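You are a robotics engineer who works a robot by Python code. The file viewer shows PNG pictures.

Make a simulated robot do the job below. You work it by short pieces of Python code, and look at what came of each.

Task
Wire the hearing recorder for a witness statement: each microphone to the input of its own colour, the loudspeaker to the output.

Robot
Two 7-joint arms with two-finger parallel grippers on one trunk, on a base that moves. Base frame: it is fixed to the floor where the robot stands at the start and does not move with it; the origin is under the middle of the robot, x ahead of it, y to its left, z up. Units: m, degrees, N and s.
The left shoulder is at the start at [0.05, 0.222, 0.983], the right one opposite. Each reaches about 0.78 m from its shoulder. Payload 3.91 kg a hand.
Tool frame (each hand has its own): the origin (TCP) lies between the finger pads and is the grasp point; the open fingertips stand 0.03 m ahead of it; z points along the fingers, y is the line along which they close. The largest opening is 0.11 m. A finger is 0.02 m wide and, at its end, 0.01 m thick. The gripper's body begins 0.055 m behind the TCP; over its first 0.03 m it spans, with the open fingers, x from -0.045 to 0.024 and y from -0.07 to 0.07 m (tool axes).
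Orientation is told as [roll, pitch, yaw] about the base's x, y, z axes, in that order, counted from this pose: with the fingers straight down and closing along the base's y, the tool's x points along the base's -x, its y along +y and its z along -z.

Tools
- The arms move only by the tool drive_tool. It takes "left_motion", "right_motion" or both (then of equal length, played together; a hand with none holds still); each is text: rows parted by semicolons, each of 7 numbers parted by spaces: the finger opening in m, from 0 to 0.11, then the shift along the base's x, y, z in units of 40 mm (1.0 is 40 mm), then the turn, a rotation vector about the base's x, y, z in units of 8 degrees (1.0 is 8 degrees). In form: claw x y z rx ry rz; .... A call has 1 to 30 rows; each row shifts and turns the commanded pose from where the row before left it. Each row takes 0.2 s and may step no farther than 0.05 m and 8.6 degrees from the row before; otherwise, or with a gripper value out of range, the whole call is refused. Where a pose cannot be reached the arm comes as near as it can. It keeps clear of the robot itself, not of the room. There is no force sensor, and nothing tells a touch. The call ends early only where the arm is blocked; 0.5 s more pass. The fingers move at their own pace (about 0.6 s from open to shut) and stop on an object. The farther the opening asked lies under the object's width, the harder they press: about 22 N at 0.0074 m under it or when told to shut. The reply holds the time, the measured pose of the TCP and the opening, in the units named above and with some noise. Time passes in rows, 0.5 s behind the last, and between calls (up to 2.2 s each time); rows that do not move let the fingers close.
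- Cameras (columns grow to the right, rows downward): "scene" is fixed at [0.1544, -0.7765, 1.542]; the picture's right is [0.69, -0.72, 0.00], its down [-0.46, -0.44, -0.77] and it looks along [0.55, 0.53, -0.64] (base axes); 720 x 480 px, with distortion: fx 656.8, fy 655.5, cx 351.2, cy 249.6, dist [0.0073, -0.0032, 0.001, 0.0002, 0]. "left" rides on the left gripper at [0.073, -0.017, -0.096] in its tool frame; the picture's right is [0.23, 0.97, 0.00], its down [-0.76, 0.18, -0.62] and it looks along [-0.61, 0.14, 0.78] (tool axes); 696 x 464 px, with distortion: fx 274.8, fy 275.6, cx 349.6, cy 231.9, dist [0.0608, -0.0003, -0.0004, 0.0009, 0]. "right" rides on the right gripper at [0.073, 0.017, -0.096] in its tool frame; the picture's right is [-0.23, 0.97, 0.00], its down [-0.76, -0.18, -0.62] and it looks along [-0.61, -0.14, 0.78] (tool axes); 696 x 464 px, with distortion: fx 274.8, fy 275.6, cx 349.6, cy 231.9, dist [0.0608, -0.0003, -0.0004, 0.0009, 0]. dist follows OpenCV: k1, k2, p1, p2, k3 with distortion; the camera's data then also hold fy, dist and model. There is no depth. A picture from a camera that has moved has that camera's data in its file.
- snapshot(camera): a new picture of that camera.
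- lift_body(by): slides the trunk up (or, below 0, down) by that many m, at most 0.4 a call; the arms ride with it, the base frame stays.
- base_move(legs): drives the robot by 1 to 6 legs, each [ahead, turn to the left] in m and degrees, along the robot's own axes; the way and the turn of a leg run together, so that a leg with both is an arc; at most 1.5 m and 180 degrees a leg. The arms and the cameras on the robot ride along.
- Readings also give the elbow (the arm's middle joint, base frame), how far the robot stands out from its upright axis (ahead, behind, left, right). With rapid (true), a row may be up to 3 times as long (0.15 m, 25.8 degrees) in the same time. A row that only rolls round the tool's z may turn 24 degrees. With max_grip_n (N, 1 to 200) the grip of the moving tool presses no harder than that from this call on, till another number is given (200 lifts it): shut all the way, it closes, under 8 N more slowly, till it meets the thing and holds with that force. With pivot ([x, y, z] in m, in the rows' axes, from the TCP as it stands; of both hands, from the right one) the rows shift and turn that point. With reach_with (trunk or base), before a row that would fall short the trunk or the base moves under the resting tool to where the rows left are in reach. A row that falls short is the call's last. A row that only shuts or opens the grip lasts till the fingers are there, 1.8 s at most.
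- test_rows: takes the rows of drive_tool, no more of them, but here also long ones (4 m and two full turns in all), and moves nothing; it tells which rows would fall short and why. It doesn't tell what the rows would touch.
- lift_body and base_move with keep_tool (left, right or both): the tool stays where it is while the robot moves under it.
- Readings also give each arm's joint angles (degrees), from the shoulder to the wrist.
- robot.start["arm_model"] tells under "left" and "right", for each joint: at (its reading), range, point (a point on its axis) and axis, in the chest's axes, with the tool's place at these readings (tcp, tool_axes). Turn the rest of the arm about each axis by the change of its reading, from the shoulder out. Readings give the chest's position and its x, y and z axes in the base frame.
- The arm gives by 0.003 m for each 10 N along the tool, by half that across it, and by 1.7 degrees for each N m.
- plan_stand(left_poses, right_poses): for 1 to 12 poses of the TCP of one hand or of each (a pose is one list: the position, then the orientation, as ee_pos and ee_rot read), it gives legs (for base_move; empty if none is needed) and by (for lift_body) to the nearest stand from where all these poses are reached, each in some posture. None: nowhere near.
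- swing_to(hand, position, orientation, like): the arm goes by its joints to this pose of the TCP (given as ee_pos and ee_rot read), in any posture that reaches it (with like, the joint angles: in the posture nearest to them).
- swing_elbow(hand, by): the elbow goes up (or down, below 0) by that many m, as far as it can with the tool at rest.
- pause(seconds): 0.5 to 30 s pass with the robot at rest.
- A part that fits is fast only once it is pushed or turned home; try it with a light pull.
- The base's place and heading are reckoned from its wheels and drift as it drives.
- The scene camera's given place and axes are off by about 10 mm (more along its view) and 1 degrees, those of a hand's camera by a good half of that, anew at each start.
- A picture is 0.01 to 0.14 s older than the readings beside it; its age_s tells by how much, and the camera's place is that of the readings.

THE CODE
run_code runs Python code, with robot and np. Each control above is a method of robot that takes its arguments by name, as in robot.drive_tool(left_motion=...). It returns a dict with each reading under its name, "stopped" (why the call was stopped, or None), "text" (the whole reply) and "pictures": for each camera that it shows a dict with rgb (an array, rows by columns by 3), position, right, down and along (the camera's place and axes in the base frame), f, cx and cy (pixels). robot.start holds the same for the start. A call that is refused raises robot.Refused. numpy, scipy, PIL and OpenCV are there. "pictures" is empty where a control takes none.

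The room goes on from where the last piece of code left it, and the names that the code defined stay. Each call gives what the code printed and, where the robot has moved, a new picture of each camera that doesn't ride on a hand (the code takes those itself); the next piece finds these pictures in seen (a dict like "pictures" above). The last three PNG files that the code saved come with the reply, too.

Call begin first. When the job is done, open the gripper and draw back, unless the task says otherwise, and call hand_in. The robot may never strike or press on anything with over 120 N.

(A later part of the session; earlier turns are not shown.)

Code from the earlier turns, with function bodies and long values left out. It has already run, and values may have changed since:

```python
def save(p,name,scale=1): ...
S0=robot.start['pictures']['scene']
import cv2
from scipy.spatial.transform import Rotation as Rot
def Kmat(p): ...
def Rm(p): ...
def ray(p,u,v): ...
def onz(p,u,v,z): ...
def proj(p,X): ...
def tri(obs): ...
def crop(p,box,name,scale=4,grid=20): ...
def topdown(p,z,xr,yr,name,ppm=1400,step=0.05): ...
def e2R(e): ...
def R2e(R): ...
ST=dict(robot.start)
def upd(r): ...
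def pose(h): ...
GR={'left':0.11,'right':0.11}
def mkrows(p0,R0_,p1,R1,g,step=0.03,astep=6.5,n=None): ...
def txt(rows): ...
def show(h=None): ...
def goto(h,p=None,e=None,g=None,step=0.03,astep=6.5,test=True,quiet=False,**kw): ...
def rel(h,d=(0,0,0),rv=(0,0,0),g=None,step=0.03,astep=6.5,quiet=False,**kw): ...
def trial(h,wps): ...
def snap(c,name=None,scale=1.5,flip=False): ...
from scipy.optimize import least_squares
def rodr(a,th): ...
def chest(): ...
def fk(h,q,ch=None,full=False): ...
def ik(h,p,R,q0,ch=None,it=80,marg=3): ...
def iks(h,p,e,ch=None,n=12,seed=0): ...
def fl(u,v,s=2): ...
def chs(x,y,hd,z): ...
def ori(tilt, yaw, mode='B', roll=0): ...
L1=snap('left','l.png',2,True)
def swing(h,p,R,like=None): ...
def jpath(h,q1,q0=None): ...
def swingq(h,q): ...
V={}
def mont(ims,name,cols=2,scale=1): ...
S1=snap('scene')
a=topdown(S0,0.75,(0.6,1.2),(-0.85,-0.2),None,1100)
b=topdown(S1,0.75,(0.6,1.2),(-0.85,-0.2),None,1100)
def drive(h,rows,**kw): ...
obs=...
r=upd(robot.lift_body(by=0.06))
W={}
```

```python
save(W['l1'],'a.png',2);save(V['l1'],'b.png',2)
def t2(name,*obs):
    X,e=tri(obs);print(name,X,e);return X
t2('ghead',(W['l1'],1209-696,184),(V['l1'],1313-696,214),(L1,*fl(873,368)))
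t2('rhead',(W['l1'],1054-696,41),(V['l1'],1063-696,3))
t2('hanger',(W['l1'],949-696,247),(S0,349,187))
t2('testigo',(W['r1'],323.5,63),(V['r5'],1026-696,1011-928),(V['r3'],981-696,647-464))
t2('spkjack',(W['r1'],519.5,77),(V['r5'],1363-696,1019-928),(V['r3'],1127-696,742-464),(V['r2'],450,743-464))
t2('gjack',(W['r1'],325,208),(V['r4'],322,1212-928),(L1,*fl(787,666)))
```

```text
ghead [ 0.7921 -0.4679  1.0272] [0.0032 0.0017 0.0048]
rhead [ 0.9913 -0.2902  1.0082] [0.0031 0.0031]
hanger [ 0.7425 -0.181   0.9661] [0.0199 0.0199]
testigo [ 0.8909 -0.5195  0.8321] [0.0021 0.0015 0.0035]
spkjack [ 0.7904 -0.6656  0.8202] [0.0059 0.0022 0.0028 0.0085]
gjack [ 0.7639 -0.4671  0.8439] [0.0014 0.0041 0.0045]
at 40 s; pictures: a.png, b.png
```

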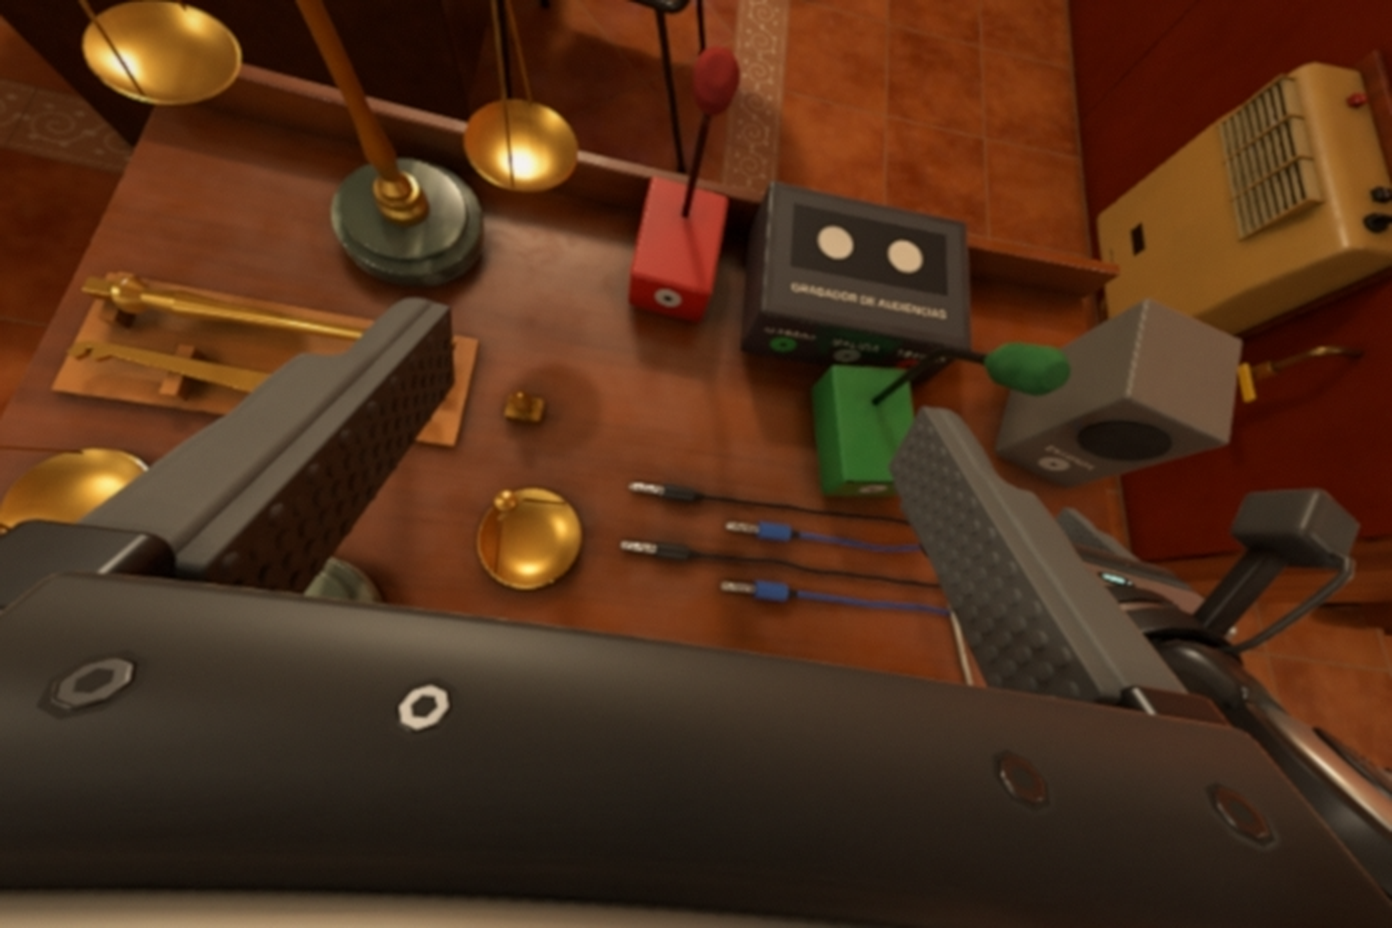

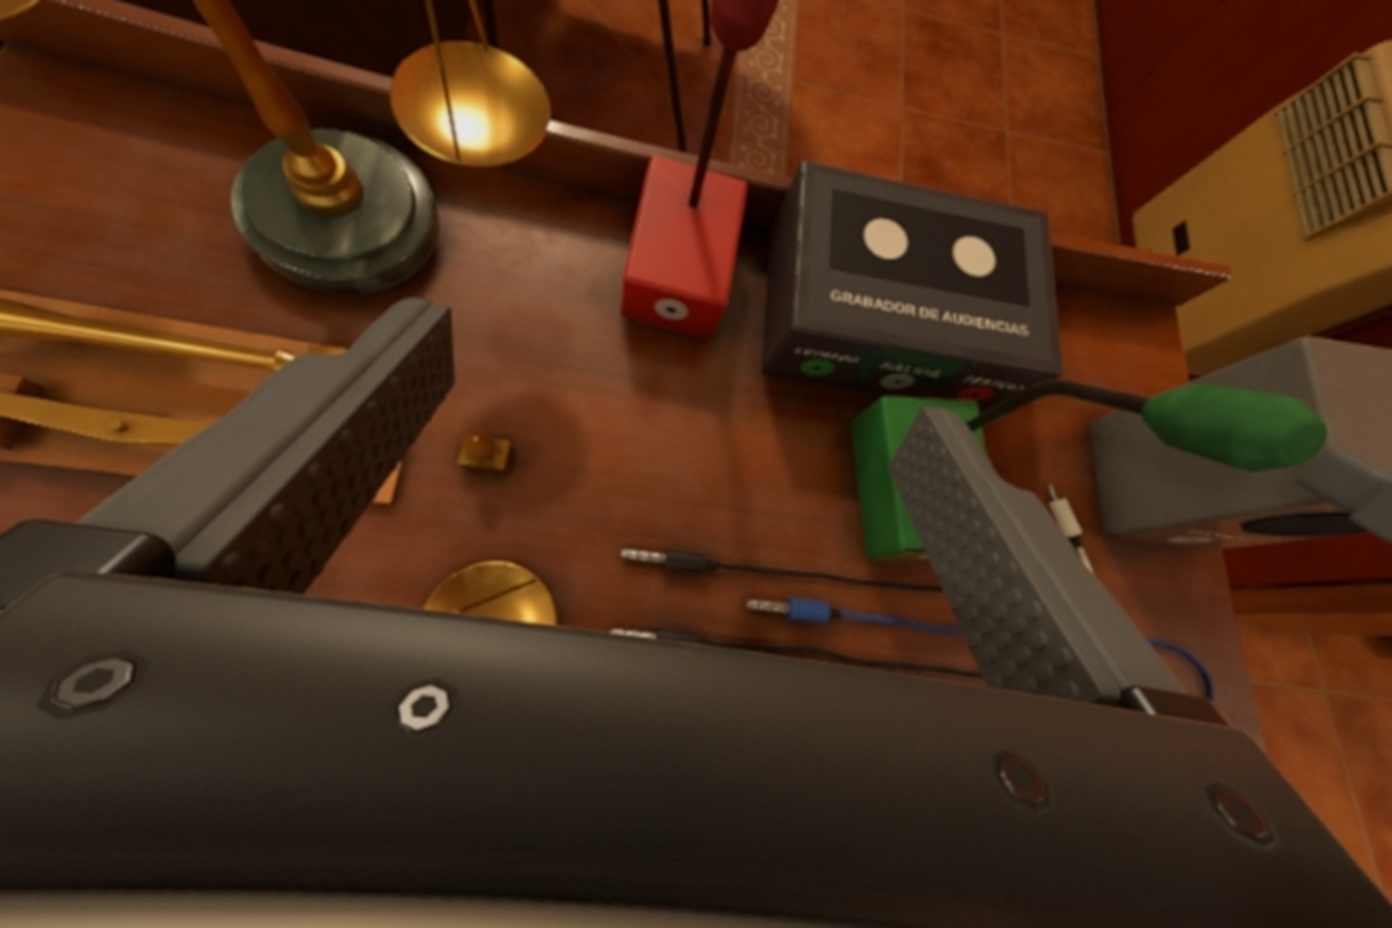

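```python
TZ=0.802
def boxpts(lo,hi,d=0.008):
    g=[np.linspace(l,h_,max(2,int(np.ceil((h_-l)/d))+1)) for l,h_ in zip(lo,hi)]
    P=np.stack(np.meshgrid(*g,indexing='ij'),-1).reshape(-1,3)
    m=np.zeros(len(P),bool)
    for i in range(3): m|=(P[:,i]==g[i][0])|(P[:,i]==g[i][-1])
    return P[m]
def toolparts(h,w):
    s=1 if h=='right' else -1
    f=np.vstack([boxpts((-.01,w/2,0.003),(.01,w/2+.01,.03),.005),boxpts((-.011,w/2,-.055),(.011,w/2+.017,.003),.008)])
    f=np.vstack([f,f*[1,-1,1]])
    body=np.vstack([boxpts((-.045,-.07,-.085),(.024,.07,-.055),.01),boxpts((-.048,-.055,-.15),(.045,.055,-.085),.012)])
    c=np.array([.073,.017*s,-.096]);al=np.array([-.61,-.14*s,.78]);rt=np.array([-.23*s,.97,0]);dn=np.cross(al,rt)
    cam=c+boxpts((-.026,-.026,-.032),(.026,.026,.004),.01)@np.array([rt,dn,al])
    return dict(finger=f,body=body,cam=cam)
def Rz(a): return Rot.from_euler('z',a,degrees=True).as_matrix()
OB={}
def setbox(n,front,yaw,depth,width,height): # front = centre of front face (x,y)
    R=Rz(yaw);c=np.array([front[0],front[1],TZ+height/2])+R@[depth/2,0,0];OB[n]=('box',c,R,np.array([depth,width,height])/2)
def setmic(n,front,yaw):
    setbox(n,front,yaw,0.10,0.07,0.052);R=Rz(yaw);o=np.array([front[0],front[1],TZ])
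    OB[n+'neck']=('cap',o+R@[.072,0,.05],o+R@[.07,0,.16],.006)
    OB[n+'neck2']=('cap',o+R@[.07,0,.16],o+R@[.04,0,.21],.006)
    OB[n+'head']=('cap',o+R@[.036,0,.212],o+R@[.018,0,.238],.016)
setmic('green',(0.768,-0.467),0);setmic('red',(0.95,-0.279),-8)
setbox('rec',(0.897,-0.456),-8,0.14,0.20,0.078)
setbox('spk',(0.785,-0.665),-32,0.10,0.085,0.16)
OB['pan']=('cap',np.array([.745,-.175,.81]),np.array([.745,-.175,.82]),.042)
OB['hanger']=('cap',np.array([.745,-.175,.82]),np.array([.745,-.175,.95]),.03)
OB['sbase']=('cap',np.array([.67,-.03,.80]),np.array([.67,-.03,.81]),.07)
OB['finial']=('cap',np.array([.85,-.165,.80]),np.array([.85,-.165,.83]),.018)
OB['scalepan']=('cap',np.array([.98,-.14,.92]),np.array([.98,-.14,1.05]),.045)
OB['scale']=('cap',np.array([1.0,-.03,.80]),np.array([1.0,-.03,1.1]),.06)
OB['hanger2']=('cap',np.array([.77,.09,.81]),np.array([.77,.09,.95]),.04)
OB['table']=('box',np.array([.78,-.25,TZ-.05]),Rz(-8),np.array([.30,.5,.05]))
def sdf(o,P):
    if o[0]=='box':
        q=np.abs((P-o[1])@o[2])-o[3];return np.linalg.norm(np.maximum(q,0),axis=1)+np.minimum(q.max(1),0)
    a,b,r=o[1:];d=b-a;t=np.clip((P-a)@d/(d@d),0,1);return np.linalg.norm(P-a-t[:,None]*d,axis=1)-r
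def armpts(h,q):
    _,_,pts,_=fk(h,q,None,True)
    return np.vstack([np.linspace(pts[5],pts[3],12),np.linspace(pts[3],pts[1],10)])
def clear(h,p,R,w,q=None,skip=()):
    out={}
    for pn,P in toolparts(h,w).items():
        Pw=P@R.T+p
        for on,o in OB.items():
            if on in skip or (pn,on) in skip: continue
            out[(pn,on)]=sdf(o,Pw).min()
    if q is not None:
        A=armpts(h,q)
        for on,o in OB.items():
            if on not in skip: out[('arm',on)]=sdf(o,A).min()-0.052
        oh='left' if h=='right' else 'right';po,Ro=pose(oh)
        Q=np.vstack([v[::3] for v in toolparts(oh,ST[oh+'_width']).values()])@Ro.T+po
        Pw=np.vstack([v[::3] for v in toolparts(h,w).values()])@R.T+p
        Ao=armpts(oh,ST[oh+'_joint angles'])
        from scipy.spatial.distance import cdist
        out[('hand','otherhand')]=min(cdist(Pw,Q).min(),cdist(A,Q).min()-.05,cdist(Pw,Ao).min()-.05,cdist(A,Ao).min()-.1)
    return out
def check(h,wps,w=None,skip=(),n=4,start=None):
    p0,Ra=pose(h);q=np.array(ST[h+'_joint angles'],float);worst={};w=ST[h+'_width'] if w is None else w;mm=99;me=0
    for p1,R1 in wps:
        p1=np.array(p1,float);rv=Rot.from_matrix(R1@Ra.T).as_rotvec()
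        N=max(1,int(max(np.linalg.norm(p1-p0)/.02,np.linalg.norm(rv)/.12))+1)
        for s in np.linspace(0,1,N+1)[1:]:
            p=p0+(p1-p0)*s;R=Rot.from_rotvec(rv*s).as_matrix()@Ra
            q,err,mg=ik(h,p,R,q,it=18,marg=1);mm=min(mm,mg);me=max(me,err)
            for k,v in clear(h,p,R,w,q,skip).items(): worst[k]=min(worst.get(k,9),v)
        p0,Ra=p1,R1
    s=sorted(worst.items(),key=lambda kv:kv[1])
    print(' chk',h,', '.join('%s/%s %.0f'%(k[0],k[1],v*1000) for k,v in s[:n]),'| q',np.round(q).astype(int).tolist(),'marg %.0f err %.4f'%(mm,me))
    return s[0][1],mm,me
def go(h,p=None,R=None,g=None,need=0.015,skip=(),step=0.025,astep=6,quiet=False,**kw):
    p0,Ra=pose(h);p=p0 if p is None else np.array(p,float);R=Ra if R is None else R
    w=max(ST[h+'_width'],g or 0)
    c,mm,me=check(h,[(p,R)],w,skip)
    if c<need: raise RuntimeError('too close')
    rows=mkrows(p0,Ra,p,R,GR[h] if g is None else g,step,astep)
    t=robot.test_rows(**{h+'_motion':txt(rows[:30])})['text']
    if 'short' in t and 'no row' not in t.lower(): print(t);raise RuntimeError('reach')
    r=drive(h,rows,**kw)
    if not quiet:
        pn,Rn=pose(h);print('  at',pn,'dp',np.round((pn-p)*1000,1),'dR',np.round(Rot.from_matrix(Rn@R.T).as_rotvec(degrees=True),2),'w',ST[h+'_width'],'J',np.round(ST[h+'_joint angles']).astype(int).tolist(),'elbz',ST[h+'_elbow'][2])
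    return r
print(robot.test_rows(right_motion='0.11 0 0 0.1 0 0 0')['text'])
RV=[([0.68,-0.55,0.93],ori(60,0)),([0.69,-0.60,0.90],ori(60,-20)),([0.68,-0.42,0.90],ori(65,-10)),([0.80,-0.35,0.92],ori(50,-10))]
for i in range(len(RV)): check('right',RV[:i+1])
```

```text
every row is in reach
 chk right cam/greenhead 68, finger/green 74, finger/greenhead 79, finger/greenneck 84 | q [59, 65, -70, 141, -160, 68, 72] marg 3 err 0.0000
 chk right finger/green 61, cam/greenhead 68, finger/spk 72, finger/table 74 | q [64, 62, -81, 136, -163, 83, 87] marg 1 err 0.0402
 chk right finger/green 46, cam/greenhead 68, finger/spk 72, finger/table 74 | q [99, 18, -121, 133, -160, 99, 124] marg 1 err 0.0424
 chk right finger/green 34, finger/greenneck 46, cam/greenhead 50, body/greenhead 63 | q [102, 7, -109, 98, -132, 76, 103] marg 1 err 0.0424
at 40 s; pictures: scene
```

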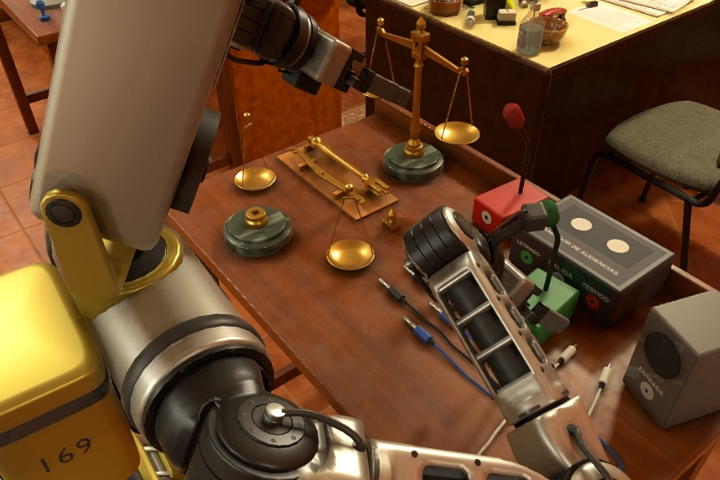

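```python
r=upd(robot.base_move(legs=[[-0.055,0]])); print(r['stopped'],ST['robot x, y, heading'],ST['chest position']); show()
r=upd(robot.swing_elbow(hand='right',by=0.08)); print(r['stopped']); show('right')
RV=[([0.68,-0.55,0.95],ori(50,0)),([0.68,-0.60,0.90],ori(55,-15)),([0.67,-0.52,0.88],ori(55,30)),([0.68,-0.40,0.90],ori(55,10)),([0.74,-0.34,0.92],ori(45,10)),([0.82,-0.34,0.90],ori(50,-5))]
for i in range(len(RV)): check('right',RV[:i+1])
```

```text
None [0.2298, -0.2783, -10.9] [0.2306, -0.276, 1.0776]
left [0.637, -0.2271, 1.1744] [-0.1, 54.9, 169.8] w 0.1099 J [133.2, 42.0, -84.7, 127.5, -98.5, 93.9, 85.2] elb [0.518, 0.0805, 1.2384]
right [0.6641, -0.4779, 0.9549] [-0.5, 45.0, 164.4] w 0.1101 J [64.1, 32.4, -59.8, 125.5, -147.4, 106.6, 72.0] elb [0.4464, -0.6922, 0.9722]
None
right [0.6641, -0.4776, 0.9548] [-0.5, 45.0, 164.4] w 0.1101 J [84.1, 38.2, -80.9, 125.5, -136.0, 95.7, 86.1] elb [0.4477, -0.7141, 1.0525]
 chk right finger/spk 91, finger/green 99, cam/greenhead 100, finger/greenhead 105 | q [85, 59, -85, 126, -136, 66, 65] marg 17 err 0.0000
 chk right finger/green 69, finger/table 73, finger/spk 76, body/table 93 | q [75, 61, -87, 125, -156, 70, 81] marg 8 err 0.0000
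 chk right finger/table 53, finger/green 66, body/table 73, finger/spk 76 | q [72, 65, -87, 121, -129, 31, 31] marg 8 err 0.0000
 chk right finger/green 51, finger/table 53, body/table 73, finger/spk 76 | q [64, 35, -78, 125, -159, 76, 68] marg 5 err 0.0000
 chk right finger/green 40, finger/table 53, finger/hanger 63, cam/greenhead 68 | q [82, 18, -85, 103, -138, 74, 67] marg 5 err 0.0000
 chk right finger/green 32, finger/greenneck 51, finger/table 53, body/hanger 58 | q [87, 6, -97, 80, -141, 68, 81] marg 5 err 0.0000
at 43 s; pictures: scene
```

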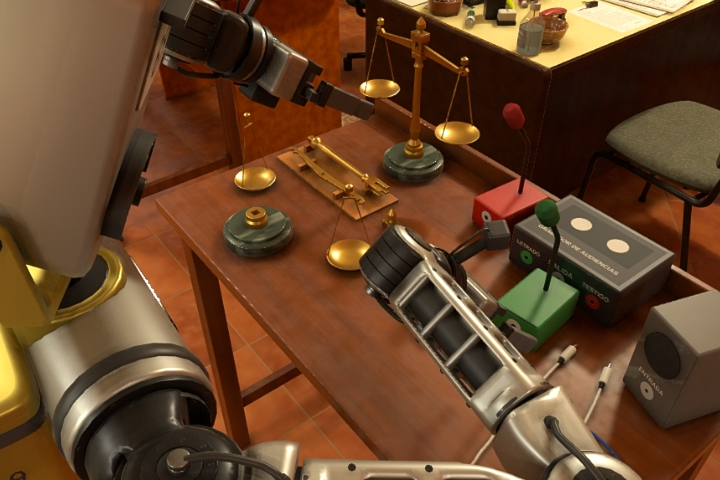

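```python
C={}
def snap(c,name=None,scale=1.5,flip=False):
    r=upd(robot.snapshot(camera=c));p=r['pictures'][c]
    if c!='scene': p['tcp'],p['R']=pose(c)
    p['cam']=c
    if name: save(p['rgb'][::-1,::-1] if flip else p,name,scale)
    return p
C['r0']=snap('right')
for i,(p,R) in enumerate(RV[:4]):
    go('right',p,R,need=0.03); C['r%d'%(i+1)]=snap('right')
mont([C[k] for k in C],'a.png')
```

```text
chk right finger/spk 91, finger/green 99, cam/greenhead 100, finger/greenhead 105 | q [85, 59, -85, 126, -136, 66, 65] marg 17 err 0.0000
  at [ 0.6823 -0.5493  0.9501] dp [2.3 0.7 0.1] dR [ 0.13 -0.    0.05] w 0.1101 J [80, 59, -80, 126, -136, 68, 63] elbz 1.0494
 chk right finger/green 69, finger/table 73, finger/spk 76, body/table 93 | q [71, 61, -83, 125, -157, 71, 79] marg 7 err 0.0000
  at [ 0.6782 -0.6009  0.9014] dp [-1.8 -0.9  1.4] dR [-0.19 -0.05 -0.05] w 0.1101 J [74, 61, -85, 126, -156, 71, 80] elbz 1.0279
 chk right finger/table 53, finger/green 68, body/table 73, finger/spk 78 | q [71, 66, -85, 121, -127, 32, 29] marg 9 err 0.0000
  at [ 0.6692 -0.5207  0.8794] dp [-0.8 -0.7 -0.6] dR [-0.25  0.09 -0.15] w 0.1101 J [78, 65, -96, 120, -132, 28, 36] elbz 1.0504
 chk right finger/green 52, finger/table 55, body/table 75, cam/greenhead 99 | q [66, 35, -81, 124, -160, 75, 70] marg 4 err 0.0000
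  at [ 0.6822 -0.398   0.899 ] dp [ 2.2  2.  -1. ] dR [ 0.28  0.05 -0.09] w 0.1101 J [72, 35, -86, 124, -158, 73, 75] elbz 0.9998
at 48 s; pictures: scene, a.png
```

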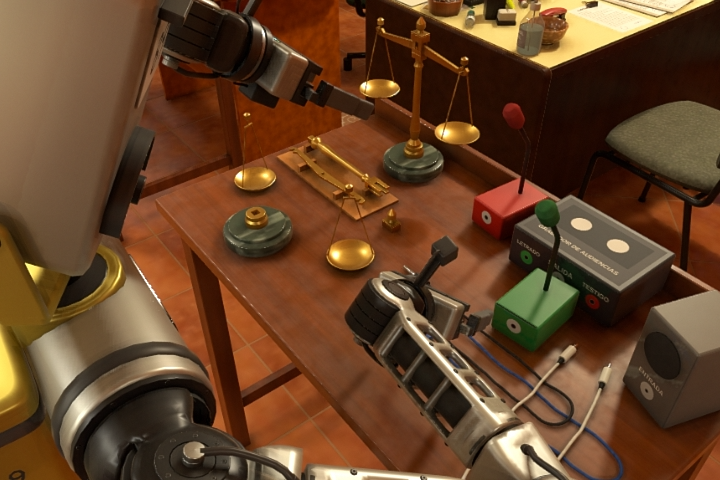

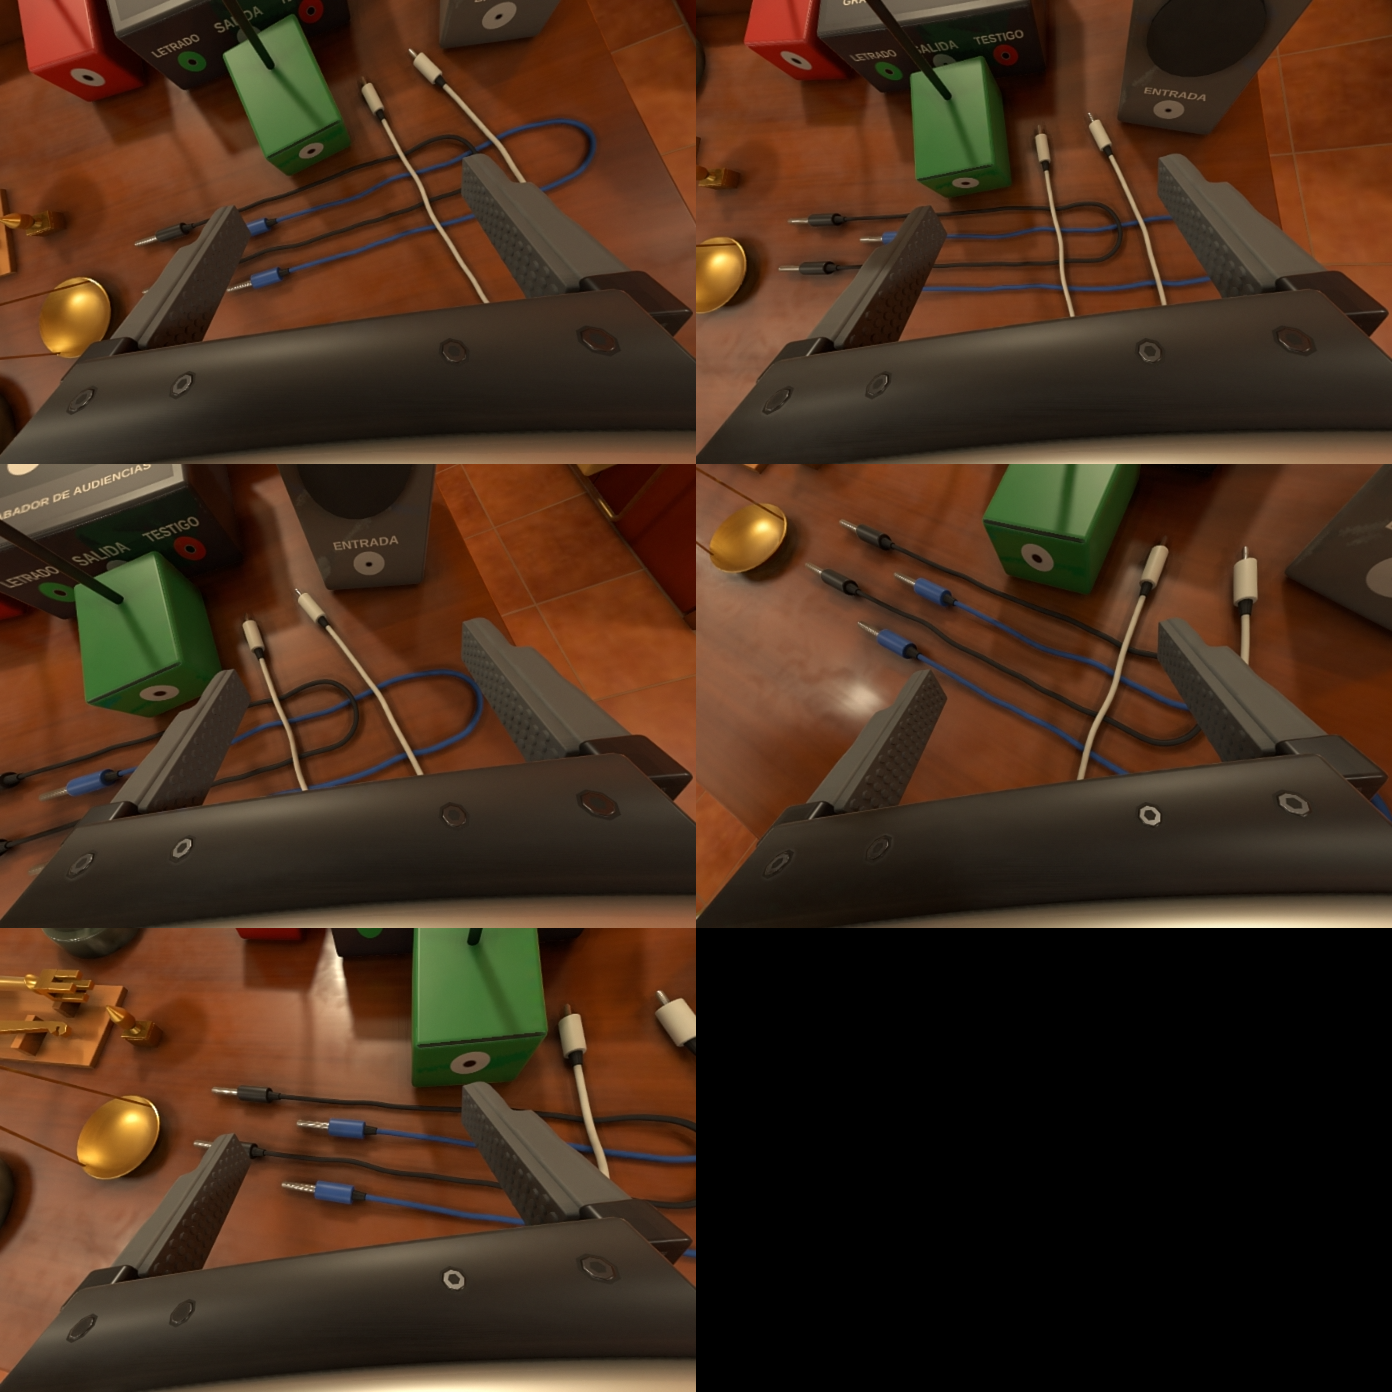

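```python
for i,(p,R) in enumerate([([0.74,-0.345,0.93],ori(55,5)),([0.82,-0.345,0.91],ori(55,-10)),([0.74,-0.345,0.96],ori(45,-25)),([0.66,-0.45,1.04],ori(50,20)),([0.66,-0.66,1.03],ori(50,15))]):
    go('right',p,R,need=0.03); C['r%d'%(i+5)]=snap('right')
mont([C['r%d'%k] for k in range(5,10)],'a.png')
LV=[([0.70,-0.29,1.04],ori(50,-10)),([0.72,-0.33,0.98],ori(55,-35)),([0.80,-0.33,0.95],ori(55,-15)),([0.68,-0.40,0.93],ori(60,-20)),([0.66,-0.46,0.96],ori(55,-45)),([0.70,-0.33,1.0],ori(45,10))]
for i in range(len(LV)): check('left',LV[:i+1])
```

```text
chk right finger/green 45, finger/hanger 67, cam/greenhead 77, finger/table 78 | q [85, 19, -92, 107, -150, 75, 81] marg 7 err 0.0000
  at [ 0.7373 -0.3472  0.9304] dp [-2.7 -2.2  0.4] dR [-0.06 -0.01  0.22] w 0.1101 J [76, 19, -83, 108, -154, 78, 74] elbz 1.0091
 chk right finger/green 36, finger/greenneck 47, body/hanger 55, cam/greenhead 60 | q [88, 5, -99, 81, -147, 73, 89] marg 11 err 0.0000
  at [ 0.8207 -0.3423  0.9105] dp [0.7 2.7 0.5] dR [ 0.21 -0.14 -0.27] w 0.1101 J [81, 5, -90, 80, -153, 76, 83] elbz 1.0333
 chk right hand/otherhand 11, finger/green 46, body/hanger 50, finger/greenneck 52 | q [99, 4, -97, 91, -125, 92, 102] marg 17 err 0.0000
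Traceback (most recent call last):
  File "code25", line 3, in <module>
    go('right',p,R,need=0.03); C['r%d'%(i+5)]=snap('right')
    ~~^^^^^^^^^^^^^^^^^^^^^^^
  File "code22", line 79, in go
    if c<need: raise RuntimeError('too close')
               ^^^^^^^^^^^^^^^^^^^^^^^^^^^^^^^
RuntimeError: too close
at 51 s; pictures: scene
```

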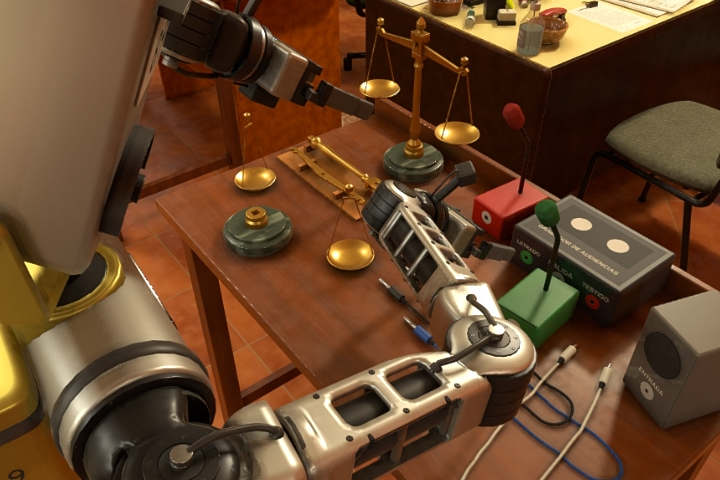

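```python
go('right',[0.69,-0.38,0.93],ori(50,0),need=0.03)
for i,(p,R) in enumerate([([0.66,-0.50,0.97],ori(55,20)),([0.66,-0.66,1.03],ori(50,15))]):
    go('right',p,R,need=0.03); C['r%d'%(i+7)]=snap('right')
mont([C['r%d'%k] for k in range(5,9)],'a.png')
LV=[([0.70,-0.29,1.04],ori(50,-10)),([0.72,-0.33,0.99],ori(55,-30)),([0.82,-0.33,0.97],ori(55,-10)),([0.70,-0.38,0.97],ori(55,-10)),([0.67,-0.44,0.95],ori(55,-20)),([0.66,-0.44,0.99],ori(50,-45))]
for i in range(len(LV)): check('left',LV[:i+1])
```

```text
chk right finger/green 38, finger/greenneck 47, cam/greenhead 56, body/hanger 62 | q [96, 24, -102, 119, -140, 78, 94] marg 14 err 0.0000
  at [ 0.6907 -0.3814  0.9304] dp [ 0.7 -1.4  0.4] dR [-0.13 -0.    0.25] w 0.1101 J [83, 26, -88, 119, -146, 85, 83] elbz 1.0437
 chk right finger/green 83, cam/greenhead 90, finger/greenhead 103, finger/table 107 | q [88, 63, -87, 131, -130, 50, 52] marg 13 err 0.0000
  at [ 0.6594 -0.4989  0.969 ] dp [-0.6  1.1 -1. ] dR [ 0.03 -0.41  0.14] w 0.1101 J [87, 63, -87, 131, -132, 50, 52] elbz 1.072
 chk right finger/spk 74, finger/greenhead 116, finger/green 135, finger/greenneck2 137 | q [91, 79, -77, 115, -94, 54, 13] marg 14 err 0.0000
  at [ 0.6618 -0.663   1.0304] dp [ 1.8 -3.   0.4] dR [-0.04  0.4   0.08] w 0.1101 J [94, 79, -80, 114, -93, 54, 12] elbz 1.0876
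 chk left finger/hanger 55, body/hanger 111, finger/greenhead 112, finger/greenneck2 136 | q [118, 31, -101, 122, -118, 83, 96] marg 16 err 0.0000
 chk left finger/hanger 54, body/hanger 56, finger/greenhead 98, finger/greenneck2 113 | q [106, 34, -103, 121, -136, 64, 85] marg 16 err 0.0000
 chk left body/hanger 41, finger/hanger 54, finger/greenhead 56, finger/greenneck2 60 | q [100, 23, -103, 97, -138, 70, 89] marg 16 err 0.0000
 chk left body/hanger 41, finger/greenhead 50, finger/hanger 54, finger/greenneck2 55 | q [106, 11, -105, 111, -134, 86, 107] marg 16 err 0.0000
 chk left body/hanger 41, finger/greenhead 50, finger/hanger 54, finger/greenneck2 55 | q [106, 3, -108, 107, -136, 79, 107] marg 16 err 0.0000
 chk left body/hanger 41, finger/greenhead 50, finger/hanger 54, finger/greenneck2 55 | q [109, 16, -102, 112, -126, 58, 79] marg 16 err 0.0000
at 56 s; pictures: scene, a.png
```

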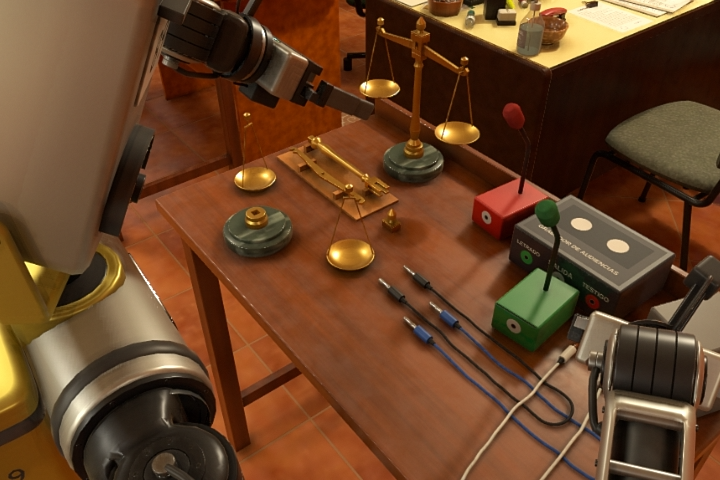

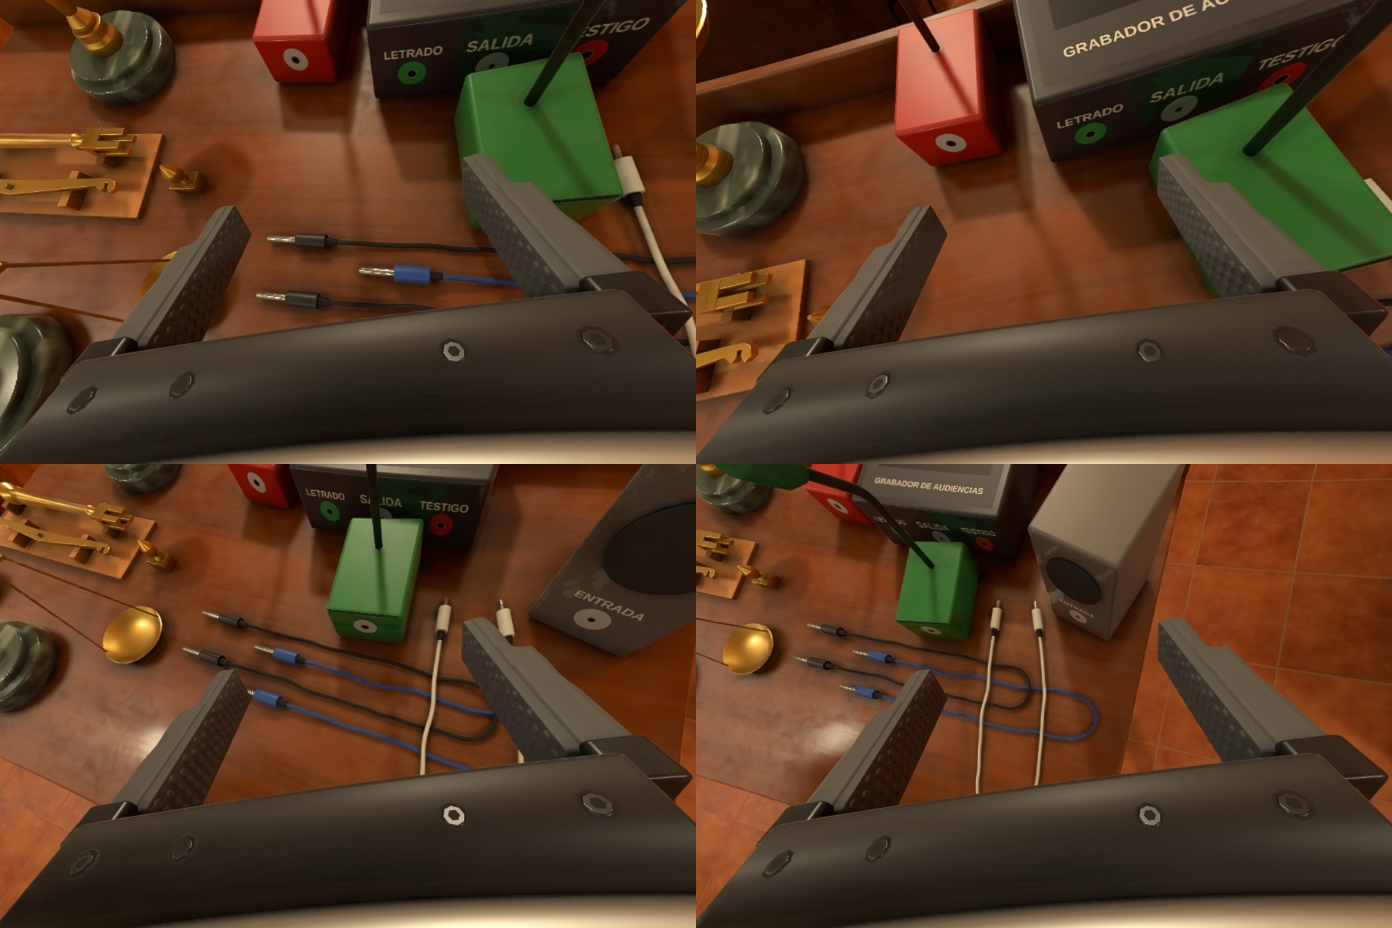

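```python
hg=t2('hanger',(W['l1'],252.5,250.5),(C['r5'],-4,267),(L1,*fl(-40,650)))
t2('hanger2',(W['l1'],252.5,250.5),(C['r5'],-4,267))
pn=t2('pan',(W['l1'],265,269),(C['r7'],132,170),(C['r8'],52,185),(C['r4'],118,209),(C['r3'],52,74))
print(proj(W['l1'],[pn,pn+[0,0,.1],pn+[0,0,.13],pn+[0,0,.16]]),proj(C['r5'],[pn,pn+[0,0,.1],pn+[0,0,.13],pn+[0,0,.16]]))
```

```text
hanger [ 0.7347 -0.1614  0.9323] [0.0038 0.0032 0.004 ]
hanger2 [ 0.7341 -0.1614  0.9288] [0.0026 0.0026]
pan [ 0.7285 -0.1655  0.8143] [0.0048 0.0013 0.0015 0.0009 0.0021]
[[265.3508 266.0556]
 [257.4007 254.913 ]
 [254.1274 250.3376]
 [250.2376 244.9096]] [[ 179.2388  292.8972]
 [  37.4592  284.7174]
 [ -52.3383  280.1248]
 [-206.3232  272.8257]]
at 56 s; pictures: none, as the robot has not moved
```

```python
OB['pan']=('cap',np.array([.73,-.165,.80]),np.array([.73,-.165,.801]),.042)
OB['hanger']=('cap',np.array([.73,-.165,.82]),np.array([.733,-.163,.92]),.028)
C['l0']=snap('left')
for i,(p,R) in enumerate(LV):
    go('left',p,R,need=0.03); C['l%d'%(i+1)]=snap('left')
mont([C['l%d'%k] for k in range(1,7)],'a.png')
```

```text
chk left finger/hanger 86, finger/greenhead 112, body/hanger 130, finger/greenneck2 136 | q [118, 31, -101, 122, -118, 83, 96] marg 16 err 0.0000
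  at [ 0.6996 -0.29    1.0403] dp [-0.4  0.   0.3] dR [-0.16 -0.18  0.15] w 0.1099 J [115, 31, -98, 122, -120, 85, 95] elbz 1.1904
 chk left body/hanger 76, finger/hanger 85, finger/greenhead 98, finger/greenneck2 113 | q [105, 34, -102, 121, -137, 65, 84] marg 21 err 0.0000
  at [ 0.7211 -0.3318  0.9914] dp [ 1.1 -1.8  1.4] dR [ 0.5   0.29 -0.19] w 0.1099 J [107, 34, -104, 120, -136, 64, 84] elbz 1.1522
 chk left finger/greenhead 56, finger/greenneck2 60, body/greenhead 60, finger/greenneck 62 | q [100, 23, -103, 97, -138, 70, 89] marg 26 err 0.0000
  at [ 0.8198 -0.3304  0.9664] dp [-0.2 -0.4 -3.6] dR [-0.24 -0.06  0.37] w 0.1099 J [102, 22, -106, 97, -137, 69, 91] elbz 1.1332
 chk left finger/greenhead 51, finger/greenneck2 55, finger/greenneck 57, body/greenhead 58 | q [106, 11, -106, 111, -134, 86, 108] marg 26 err 0.0000
  at [ 0.6985 -0.3818  0.9704] dp [-1.5 -1.8  0.4] dR [-0.06  0.01 -0.18] w 0.1099 J [104, 12, -102, 111, -135, 88, 105] elbz 1.1436
 chk left finger/greenhead 95, hand/otherhand 98, finger/green 101, finger/greenneck2 108 | q [105, 3, -106, 107, -136, 80, 106] marg 26 err 0.0000
  at [ 0.6716 -0.4389  0.9512] dp [1.6 1.1 1.2] dR [ 0.05 -0.02  0.18] w 0.1099 J [102, 4, -103, 107, -138, 82, 103] elbz 1.1339
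 chk left finger/greenhead 83, finger/greenneck2 96, hand/otherhand 98, finger/green 106 | q [107, 16, -99, 112, -126, 60, 77] marg 28 err 0.0000
  at [ 0.6606 -0.4373  0.9891] dp [ 0.6  2.7 -0.9] dR [-0.1  -0.19 -0.32] w 0.1099 J [106, 17, -99, 113, -127, 60, 77] elbz 1.1555
at 66 s; pictures: scene, a.png
```

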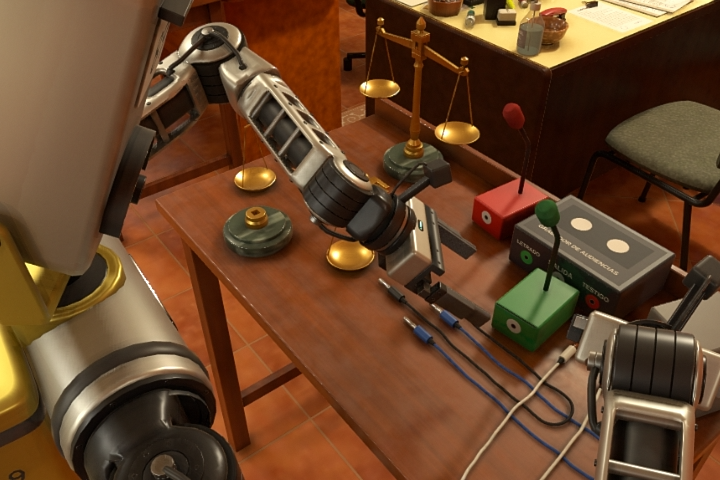

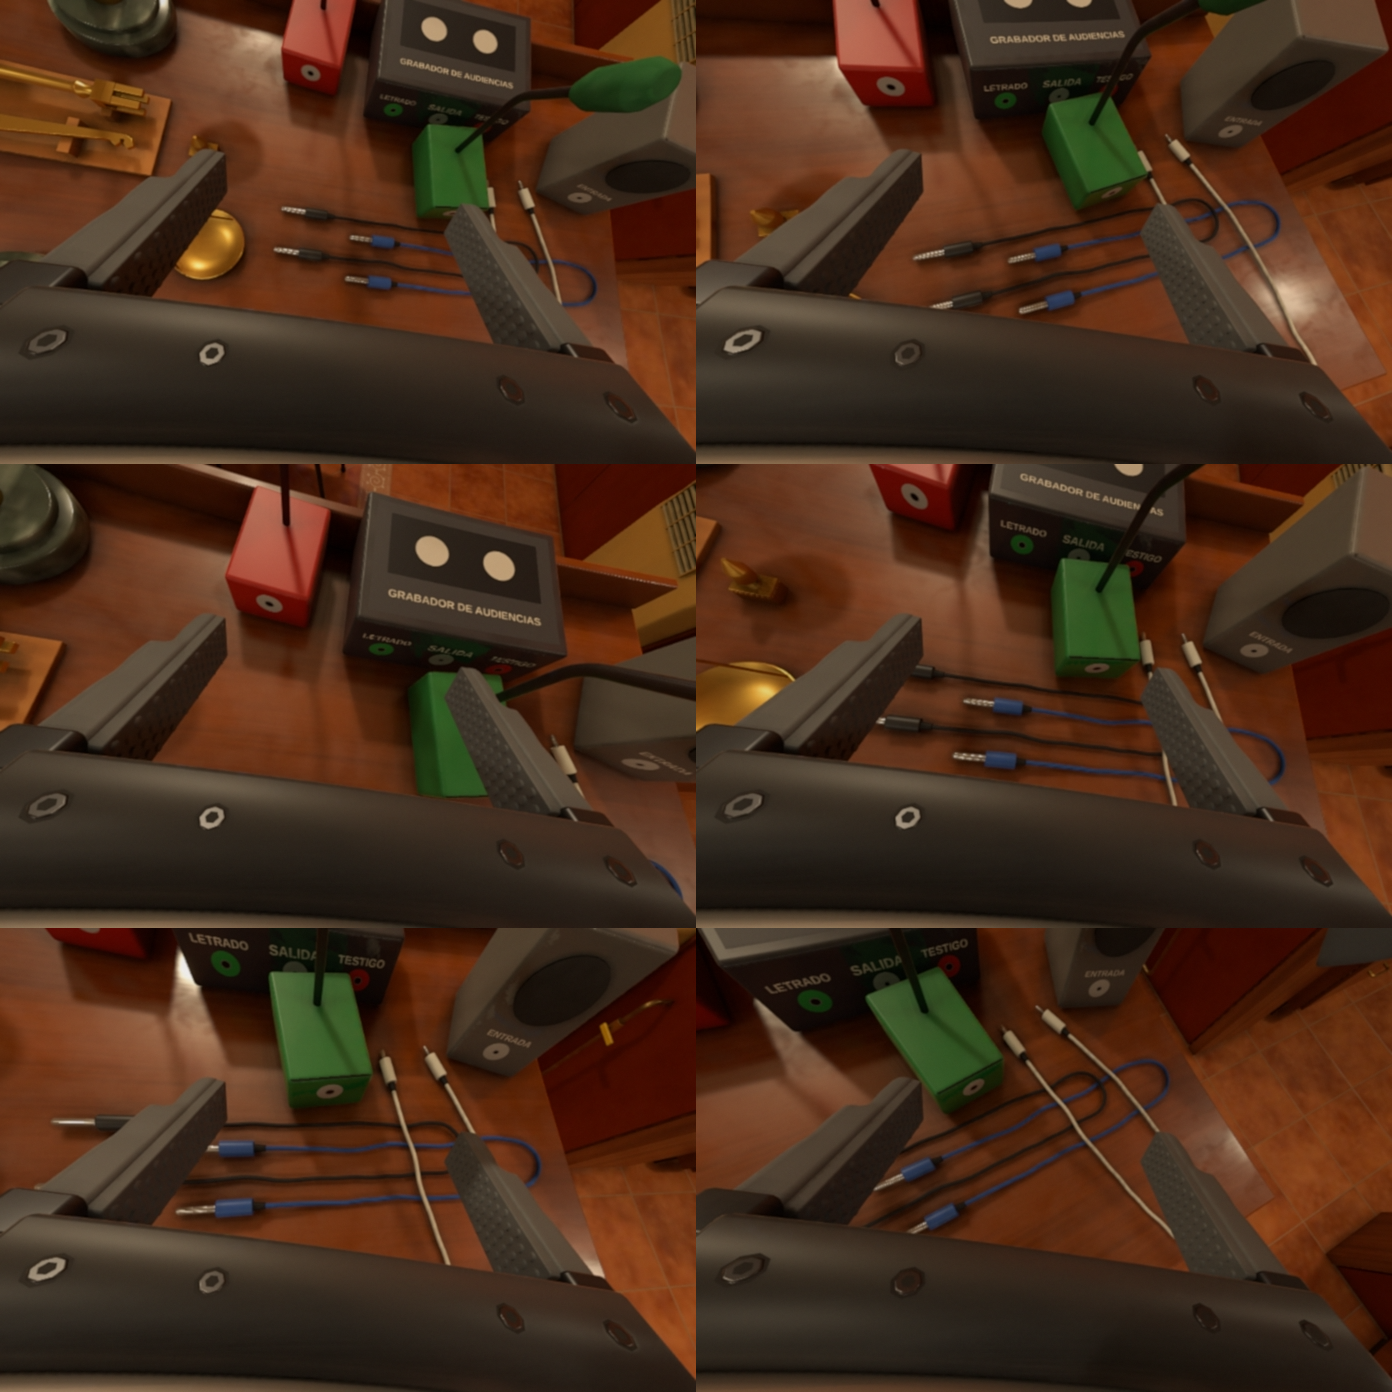

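```python
from scipy.ndimage import map_coordinates,gaussian_filter
def projn(p,X):
    c=(np.array(X,float)-np.array(p['position']))@Rm(p)
    x=c[...,0]/c[...,2];y=c[...,1]/c[...,2];r2=x*x+y*y;k1,k2,p1,p2,k3=p['dist'];rad=1+k1*r2+k2*r2*r2
    return np.stack([(x*rad+2*p1*x*y+p2*(r2+2*x*x))*p['f']+p['cx'],(y*rad+p1*(r2+2*y*y)+2*p2*x*y)*p['fy']+p['cy']],-1)
def onplane(p,uv,X0,n):
    o,d=ray(p,*uv);return o+d*((X0-o)@n)/(d@n)
def rect(p,X,ex,ey,half=0.022,res=0.00025):
    g=np.arange(-half,half+res/2,res);A,B=np.meshgrid(g,-g)
    uv=projn(p,X+A[...,None]*ex+B[...,None]*ey).astype('f4')
    return cv2.remap(p['rgb'],uv[...,0],uv[...,1],cv2.INTER_CUBIC)
def axes(yaw):
    a=np.array([np.cos(np.radians(yaw)),np.sin(np.radians(yaw)),0]);return a,np.array([a[1],-a[0],0]),np.array([0,0,1.])
def ringfit(p,X,yaw,uv=None,r0=0.0118,search=0.005,flat=False):
    a,ex,ey=axes(yaw);n=a
    if flat: ey,n=a,ey
    if uv is not None: X=onplane(p,uv,X,n)
    res=0.00025;half=r0+search+0.005
    im=rect(p,X,ex,ey,half,res);N=im.shape[0];c0=(N-1)/2
    f=gaussian_filter(im.astype(float),(1.5,1.5,0))
    th=np.linspace(0,2*np.pi,72,endpoint=False);cs,sn=np.cos(th),np.sin(th)
    def samp(x,y): return np.stack([map_coordinates(f[...,k],[y,x],order=1,mode='nearest') for k in range(3)],-1)
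    best=None;S=int(search/res)
    gx,gy,gr=np.meshgrid(np.arange(-S,S+1,2),np.arange(-S,S+1,2),r0/res*np.array([.92,1,1.08]));gx,gy,gr=[g.ravel()[:,None] for g in(gx,gy,gr)]
    D=samp(c0+gx+(gr-4)*cs,c0+gy+(gr-4)*sn)-samp(c0+gx+(gr+4)*cs,c0+gy+(gr+4)*sn)
    sc=np.linalg.norm(D.mean(1),axis=1);k=sc.argmax();cx,cy,r=c0+gx[k,0],c0+gy[k,0],gr[k,0];col=D[k].mean(0);col/=np.linalg.norm(col)
    for it in range(2):
        rr=r+np.arange(-10,10.1,.5)
        pr=samp(cx+rr[None]*cs[:,None],cy+rr[None]*sn[:,None])@col
        g=np.maximum(-np.gradient(pr,axis=1),0);g=np.maximum(g-0.5*g.max(1,keepdims=True),0)+1e-9
        re=(g*rr).sum(1)/g.sum(1);ok=g.max(1)>0.25*np.median(g.max(1))
        fit=least_squares(lambda v:(v[0]+v[1]*cs+v[2]*sn+v[3]*np.cos(2*th)+v[4]*np.sin(2*th)-re)[ok],[r,0,0,0,0],loss='cauchy',f_scale=.7)
        r=fit.x[0];cx+=fit.x[1];cy+=fit.x[2]
    Xc=X+(cx-c0)*res*ex-(cy-c0)*res*ey
    q=np.percentile(np.abs(fit.fun),80)*res*1000
    E=projn(p,X+((cx+re*cs-c0)*res)[:,None]*ex-((cy+re*sn-c0)*res)[:,None]*ey)[ok][np.abs(fit.fun)<2]
    vis=im.copy();cv2.circle(vis,(int(cx*16),int(cy*16)),int(r*16),(0,255,255),1,cv2.LINE_AA,4);cv2.drawMarker(vis,(int(round(cx)),int(round(cy))),(255,255,0),0,6)
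    return dict(uv=projn(p,Xc),X=Xc,r=r*res,q=q,vis=vis,E=E)
JK={'red':[np.array([0.95,-0.279,0.832]),-8],'letrado':[np.array([0.905,-0.392,0.834]),-8],'salida':[np.array([0.897,-0.456,0.834]),-8],'testigo':[np.array([0.888,-0.52,0.834]),-8],'green':[np.array([0.77,-0.467,0.834]),0],'spk':[np.array([0.785,-0.665,0.83]),-32]}
clicks={'r0':dict(red=(88,77),letrado=(191,62),green=(311,151),spk=(499,16)),
'r1':dict(red=(102,60),letrado=(193,71),testigo=(310,55),green=(269,183),spk=(473,109)),
'r2':dict(letrado=(57,128),testigo=(189,85),green=(159,229),spk=(369,100)),
'r3':dict(green=(340,93)),
'r4':dict(green=(470,135)),
'r5':dict(red=(295,59),letrado=(412,73)),
'r6':dict(red=(254,143),letrado=(394,133),salida=(484,108)),
'r7':dict(red=(256,19),letrado=(330,47),testigo=(441,61),green=(365,162),spk=(592,156)),
'r8':dict(red=(144,42),testigo=(289,80),green=(235,167),spk=(372,157),salida=(244,74)),
'l1':dict(red=(311,73),letrado=(393,109),salida=(439,118),spk=(579,197)),
'l2':dict(red=(193,86),letrado=(309,100),green=(411,192),spk=(535,131)),
'l3':dict(red=(269,140),letrado=(381,185),salida=(440,196),spk=(641,301)),
'l4':dict(red=(218,32),letrado=(326,80),green=(401,204),spk=(557,186)),
'l5':dict(letrado=(226,36),green=(329,163),spk=(496,124)),
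'l6':dict(letrado=(119,73),green=(281,158),spk=(403,59))}
FIT={};vis=[]
for v,d in clicks.items():
    for j,uv in d.items():
        f=ringfit(C[v],*JK[j],uv=uv,search=.004);FIT[v,j]=f
        im=f['vis'];cv2.putText(im,'%s %s'%(v,j),(2,12),0,.45,(255,255,255),1);cv2.putText(im,'%.1f q%.2f'%(f['r']*1000,f['q']),(2,160),0,.45,(255,255,255),1);vis.append(im)
mont(vis,'a.png',cols=8)
for j in JK: print(j,*tri([(C[v],*f['uv']) for (v,jj),f in FIT.items() if jj==j]))
```

```text
red [ 0.9507 -0.2814  0.8331] [0.0015 0.0018 0.002  0.0006 0.0012 0.0011 0.001  0.0032 0.0016 0.0016]
letrado [ 0.9076 -0.3913  0.8355] [0.0006 0.0006 0.0015 0.0025 0.0016 0.0025 0.0008 0.0031 0.0019 0.0016
 0.002  0.0041]
salida [ 0.8987 -0.4569  0.8343] [0.0011 0.0007 0.001  0.001 ]
testigo [ 0.889  -0.5203  0.836 ] [0.0018 0.0011 0.001  0.0013]
green [ 0.7678 -0.4641  0.8337] [0.001  0.0021 0.0018 0.0028 0.0037 0.0017 0.0009 0.0012 0.0017 0.0012
 0.0035]
spk [ 0.7894 -0.6507  0.8385] [0.0007 0.0008 0.0021 0.003  0.0097 0.0018 0.0034 0.002  0.0003 0.0018
 0.0044]
at 66 s; pictures: a.png
```

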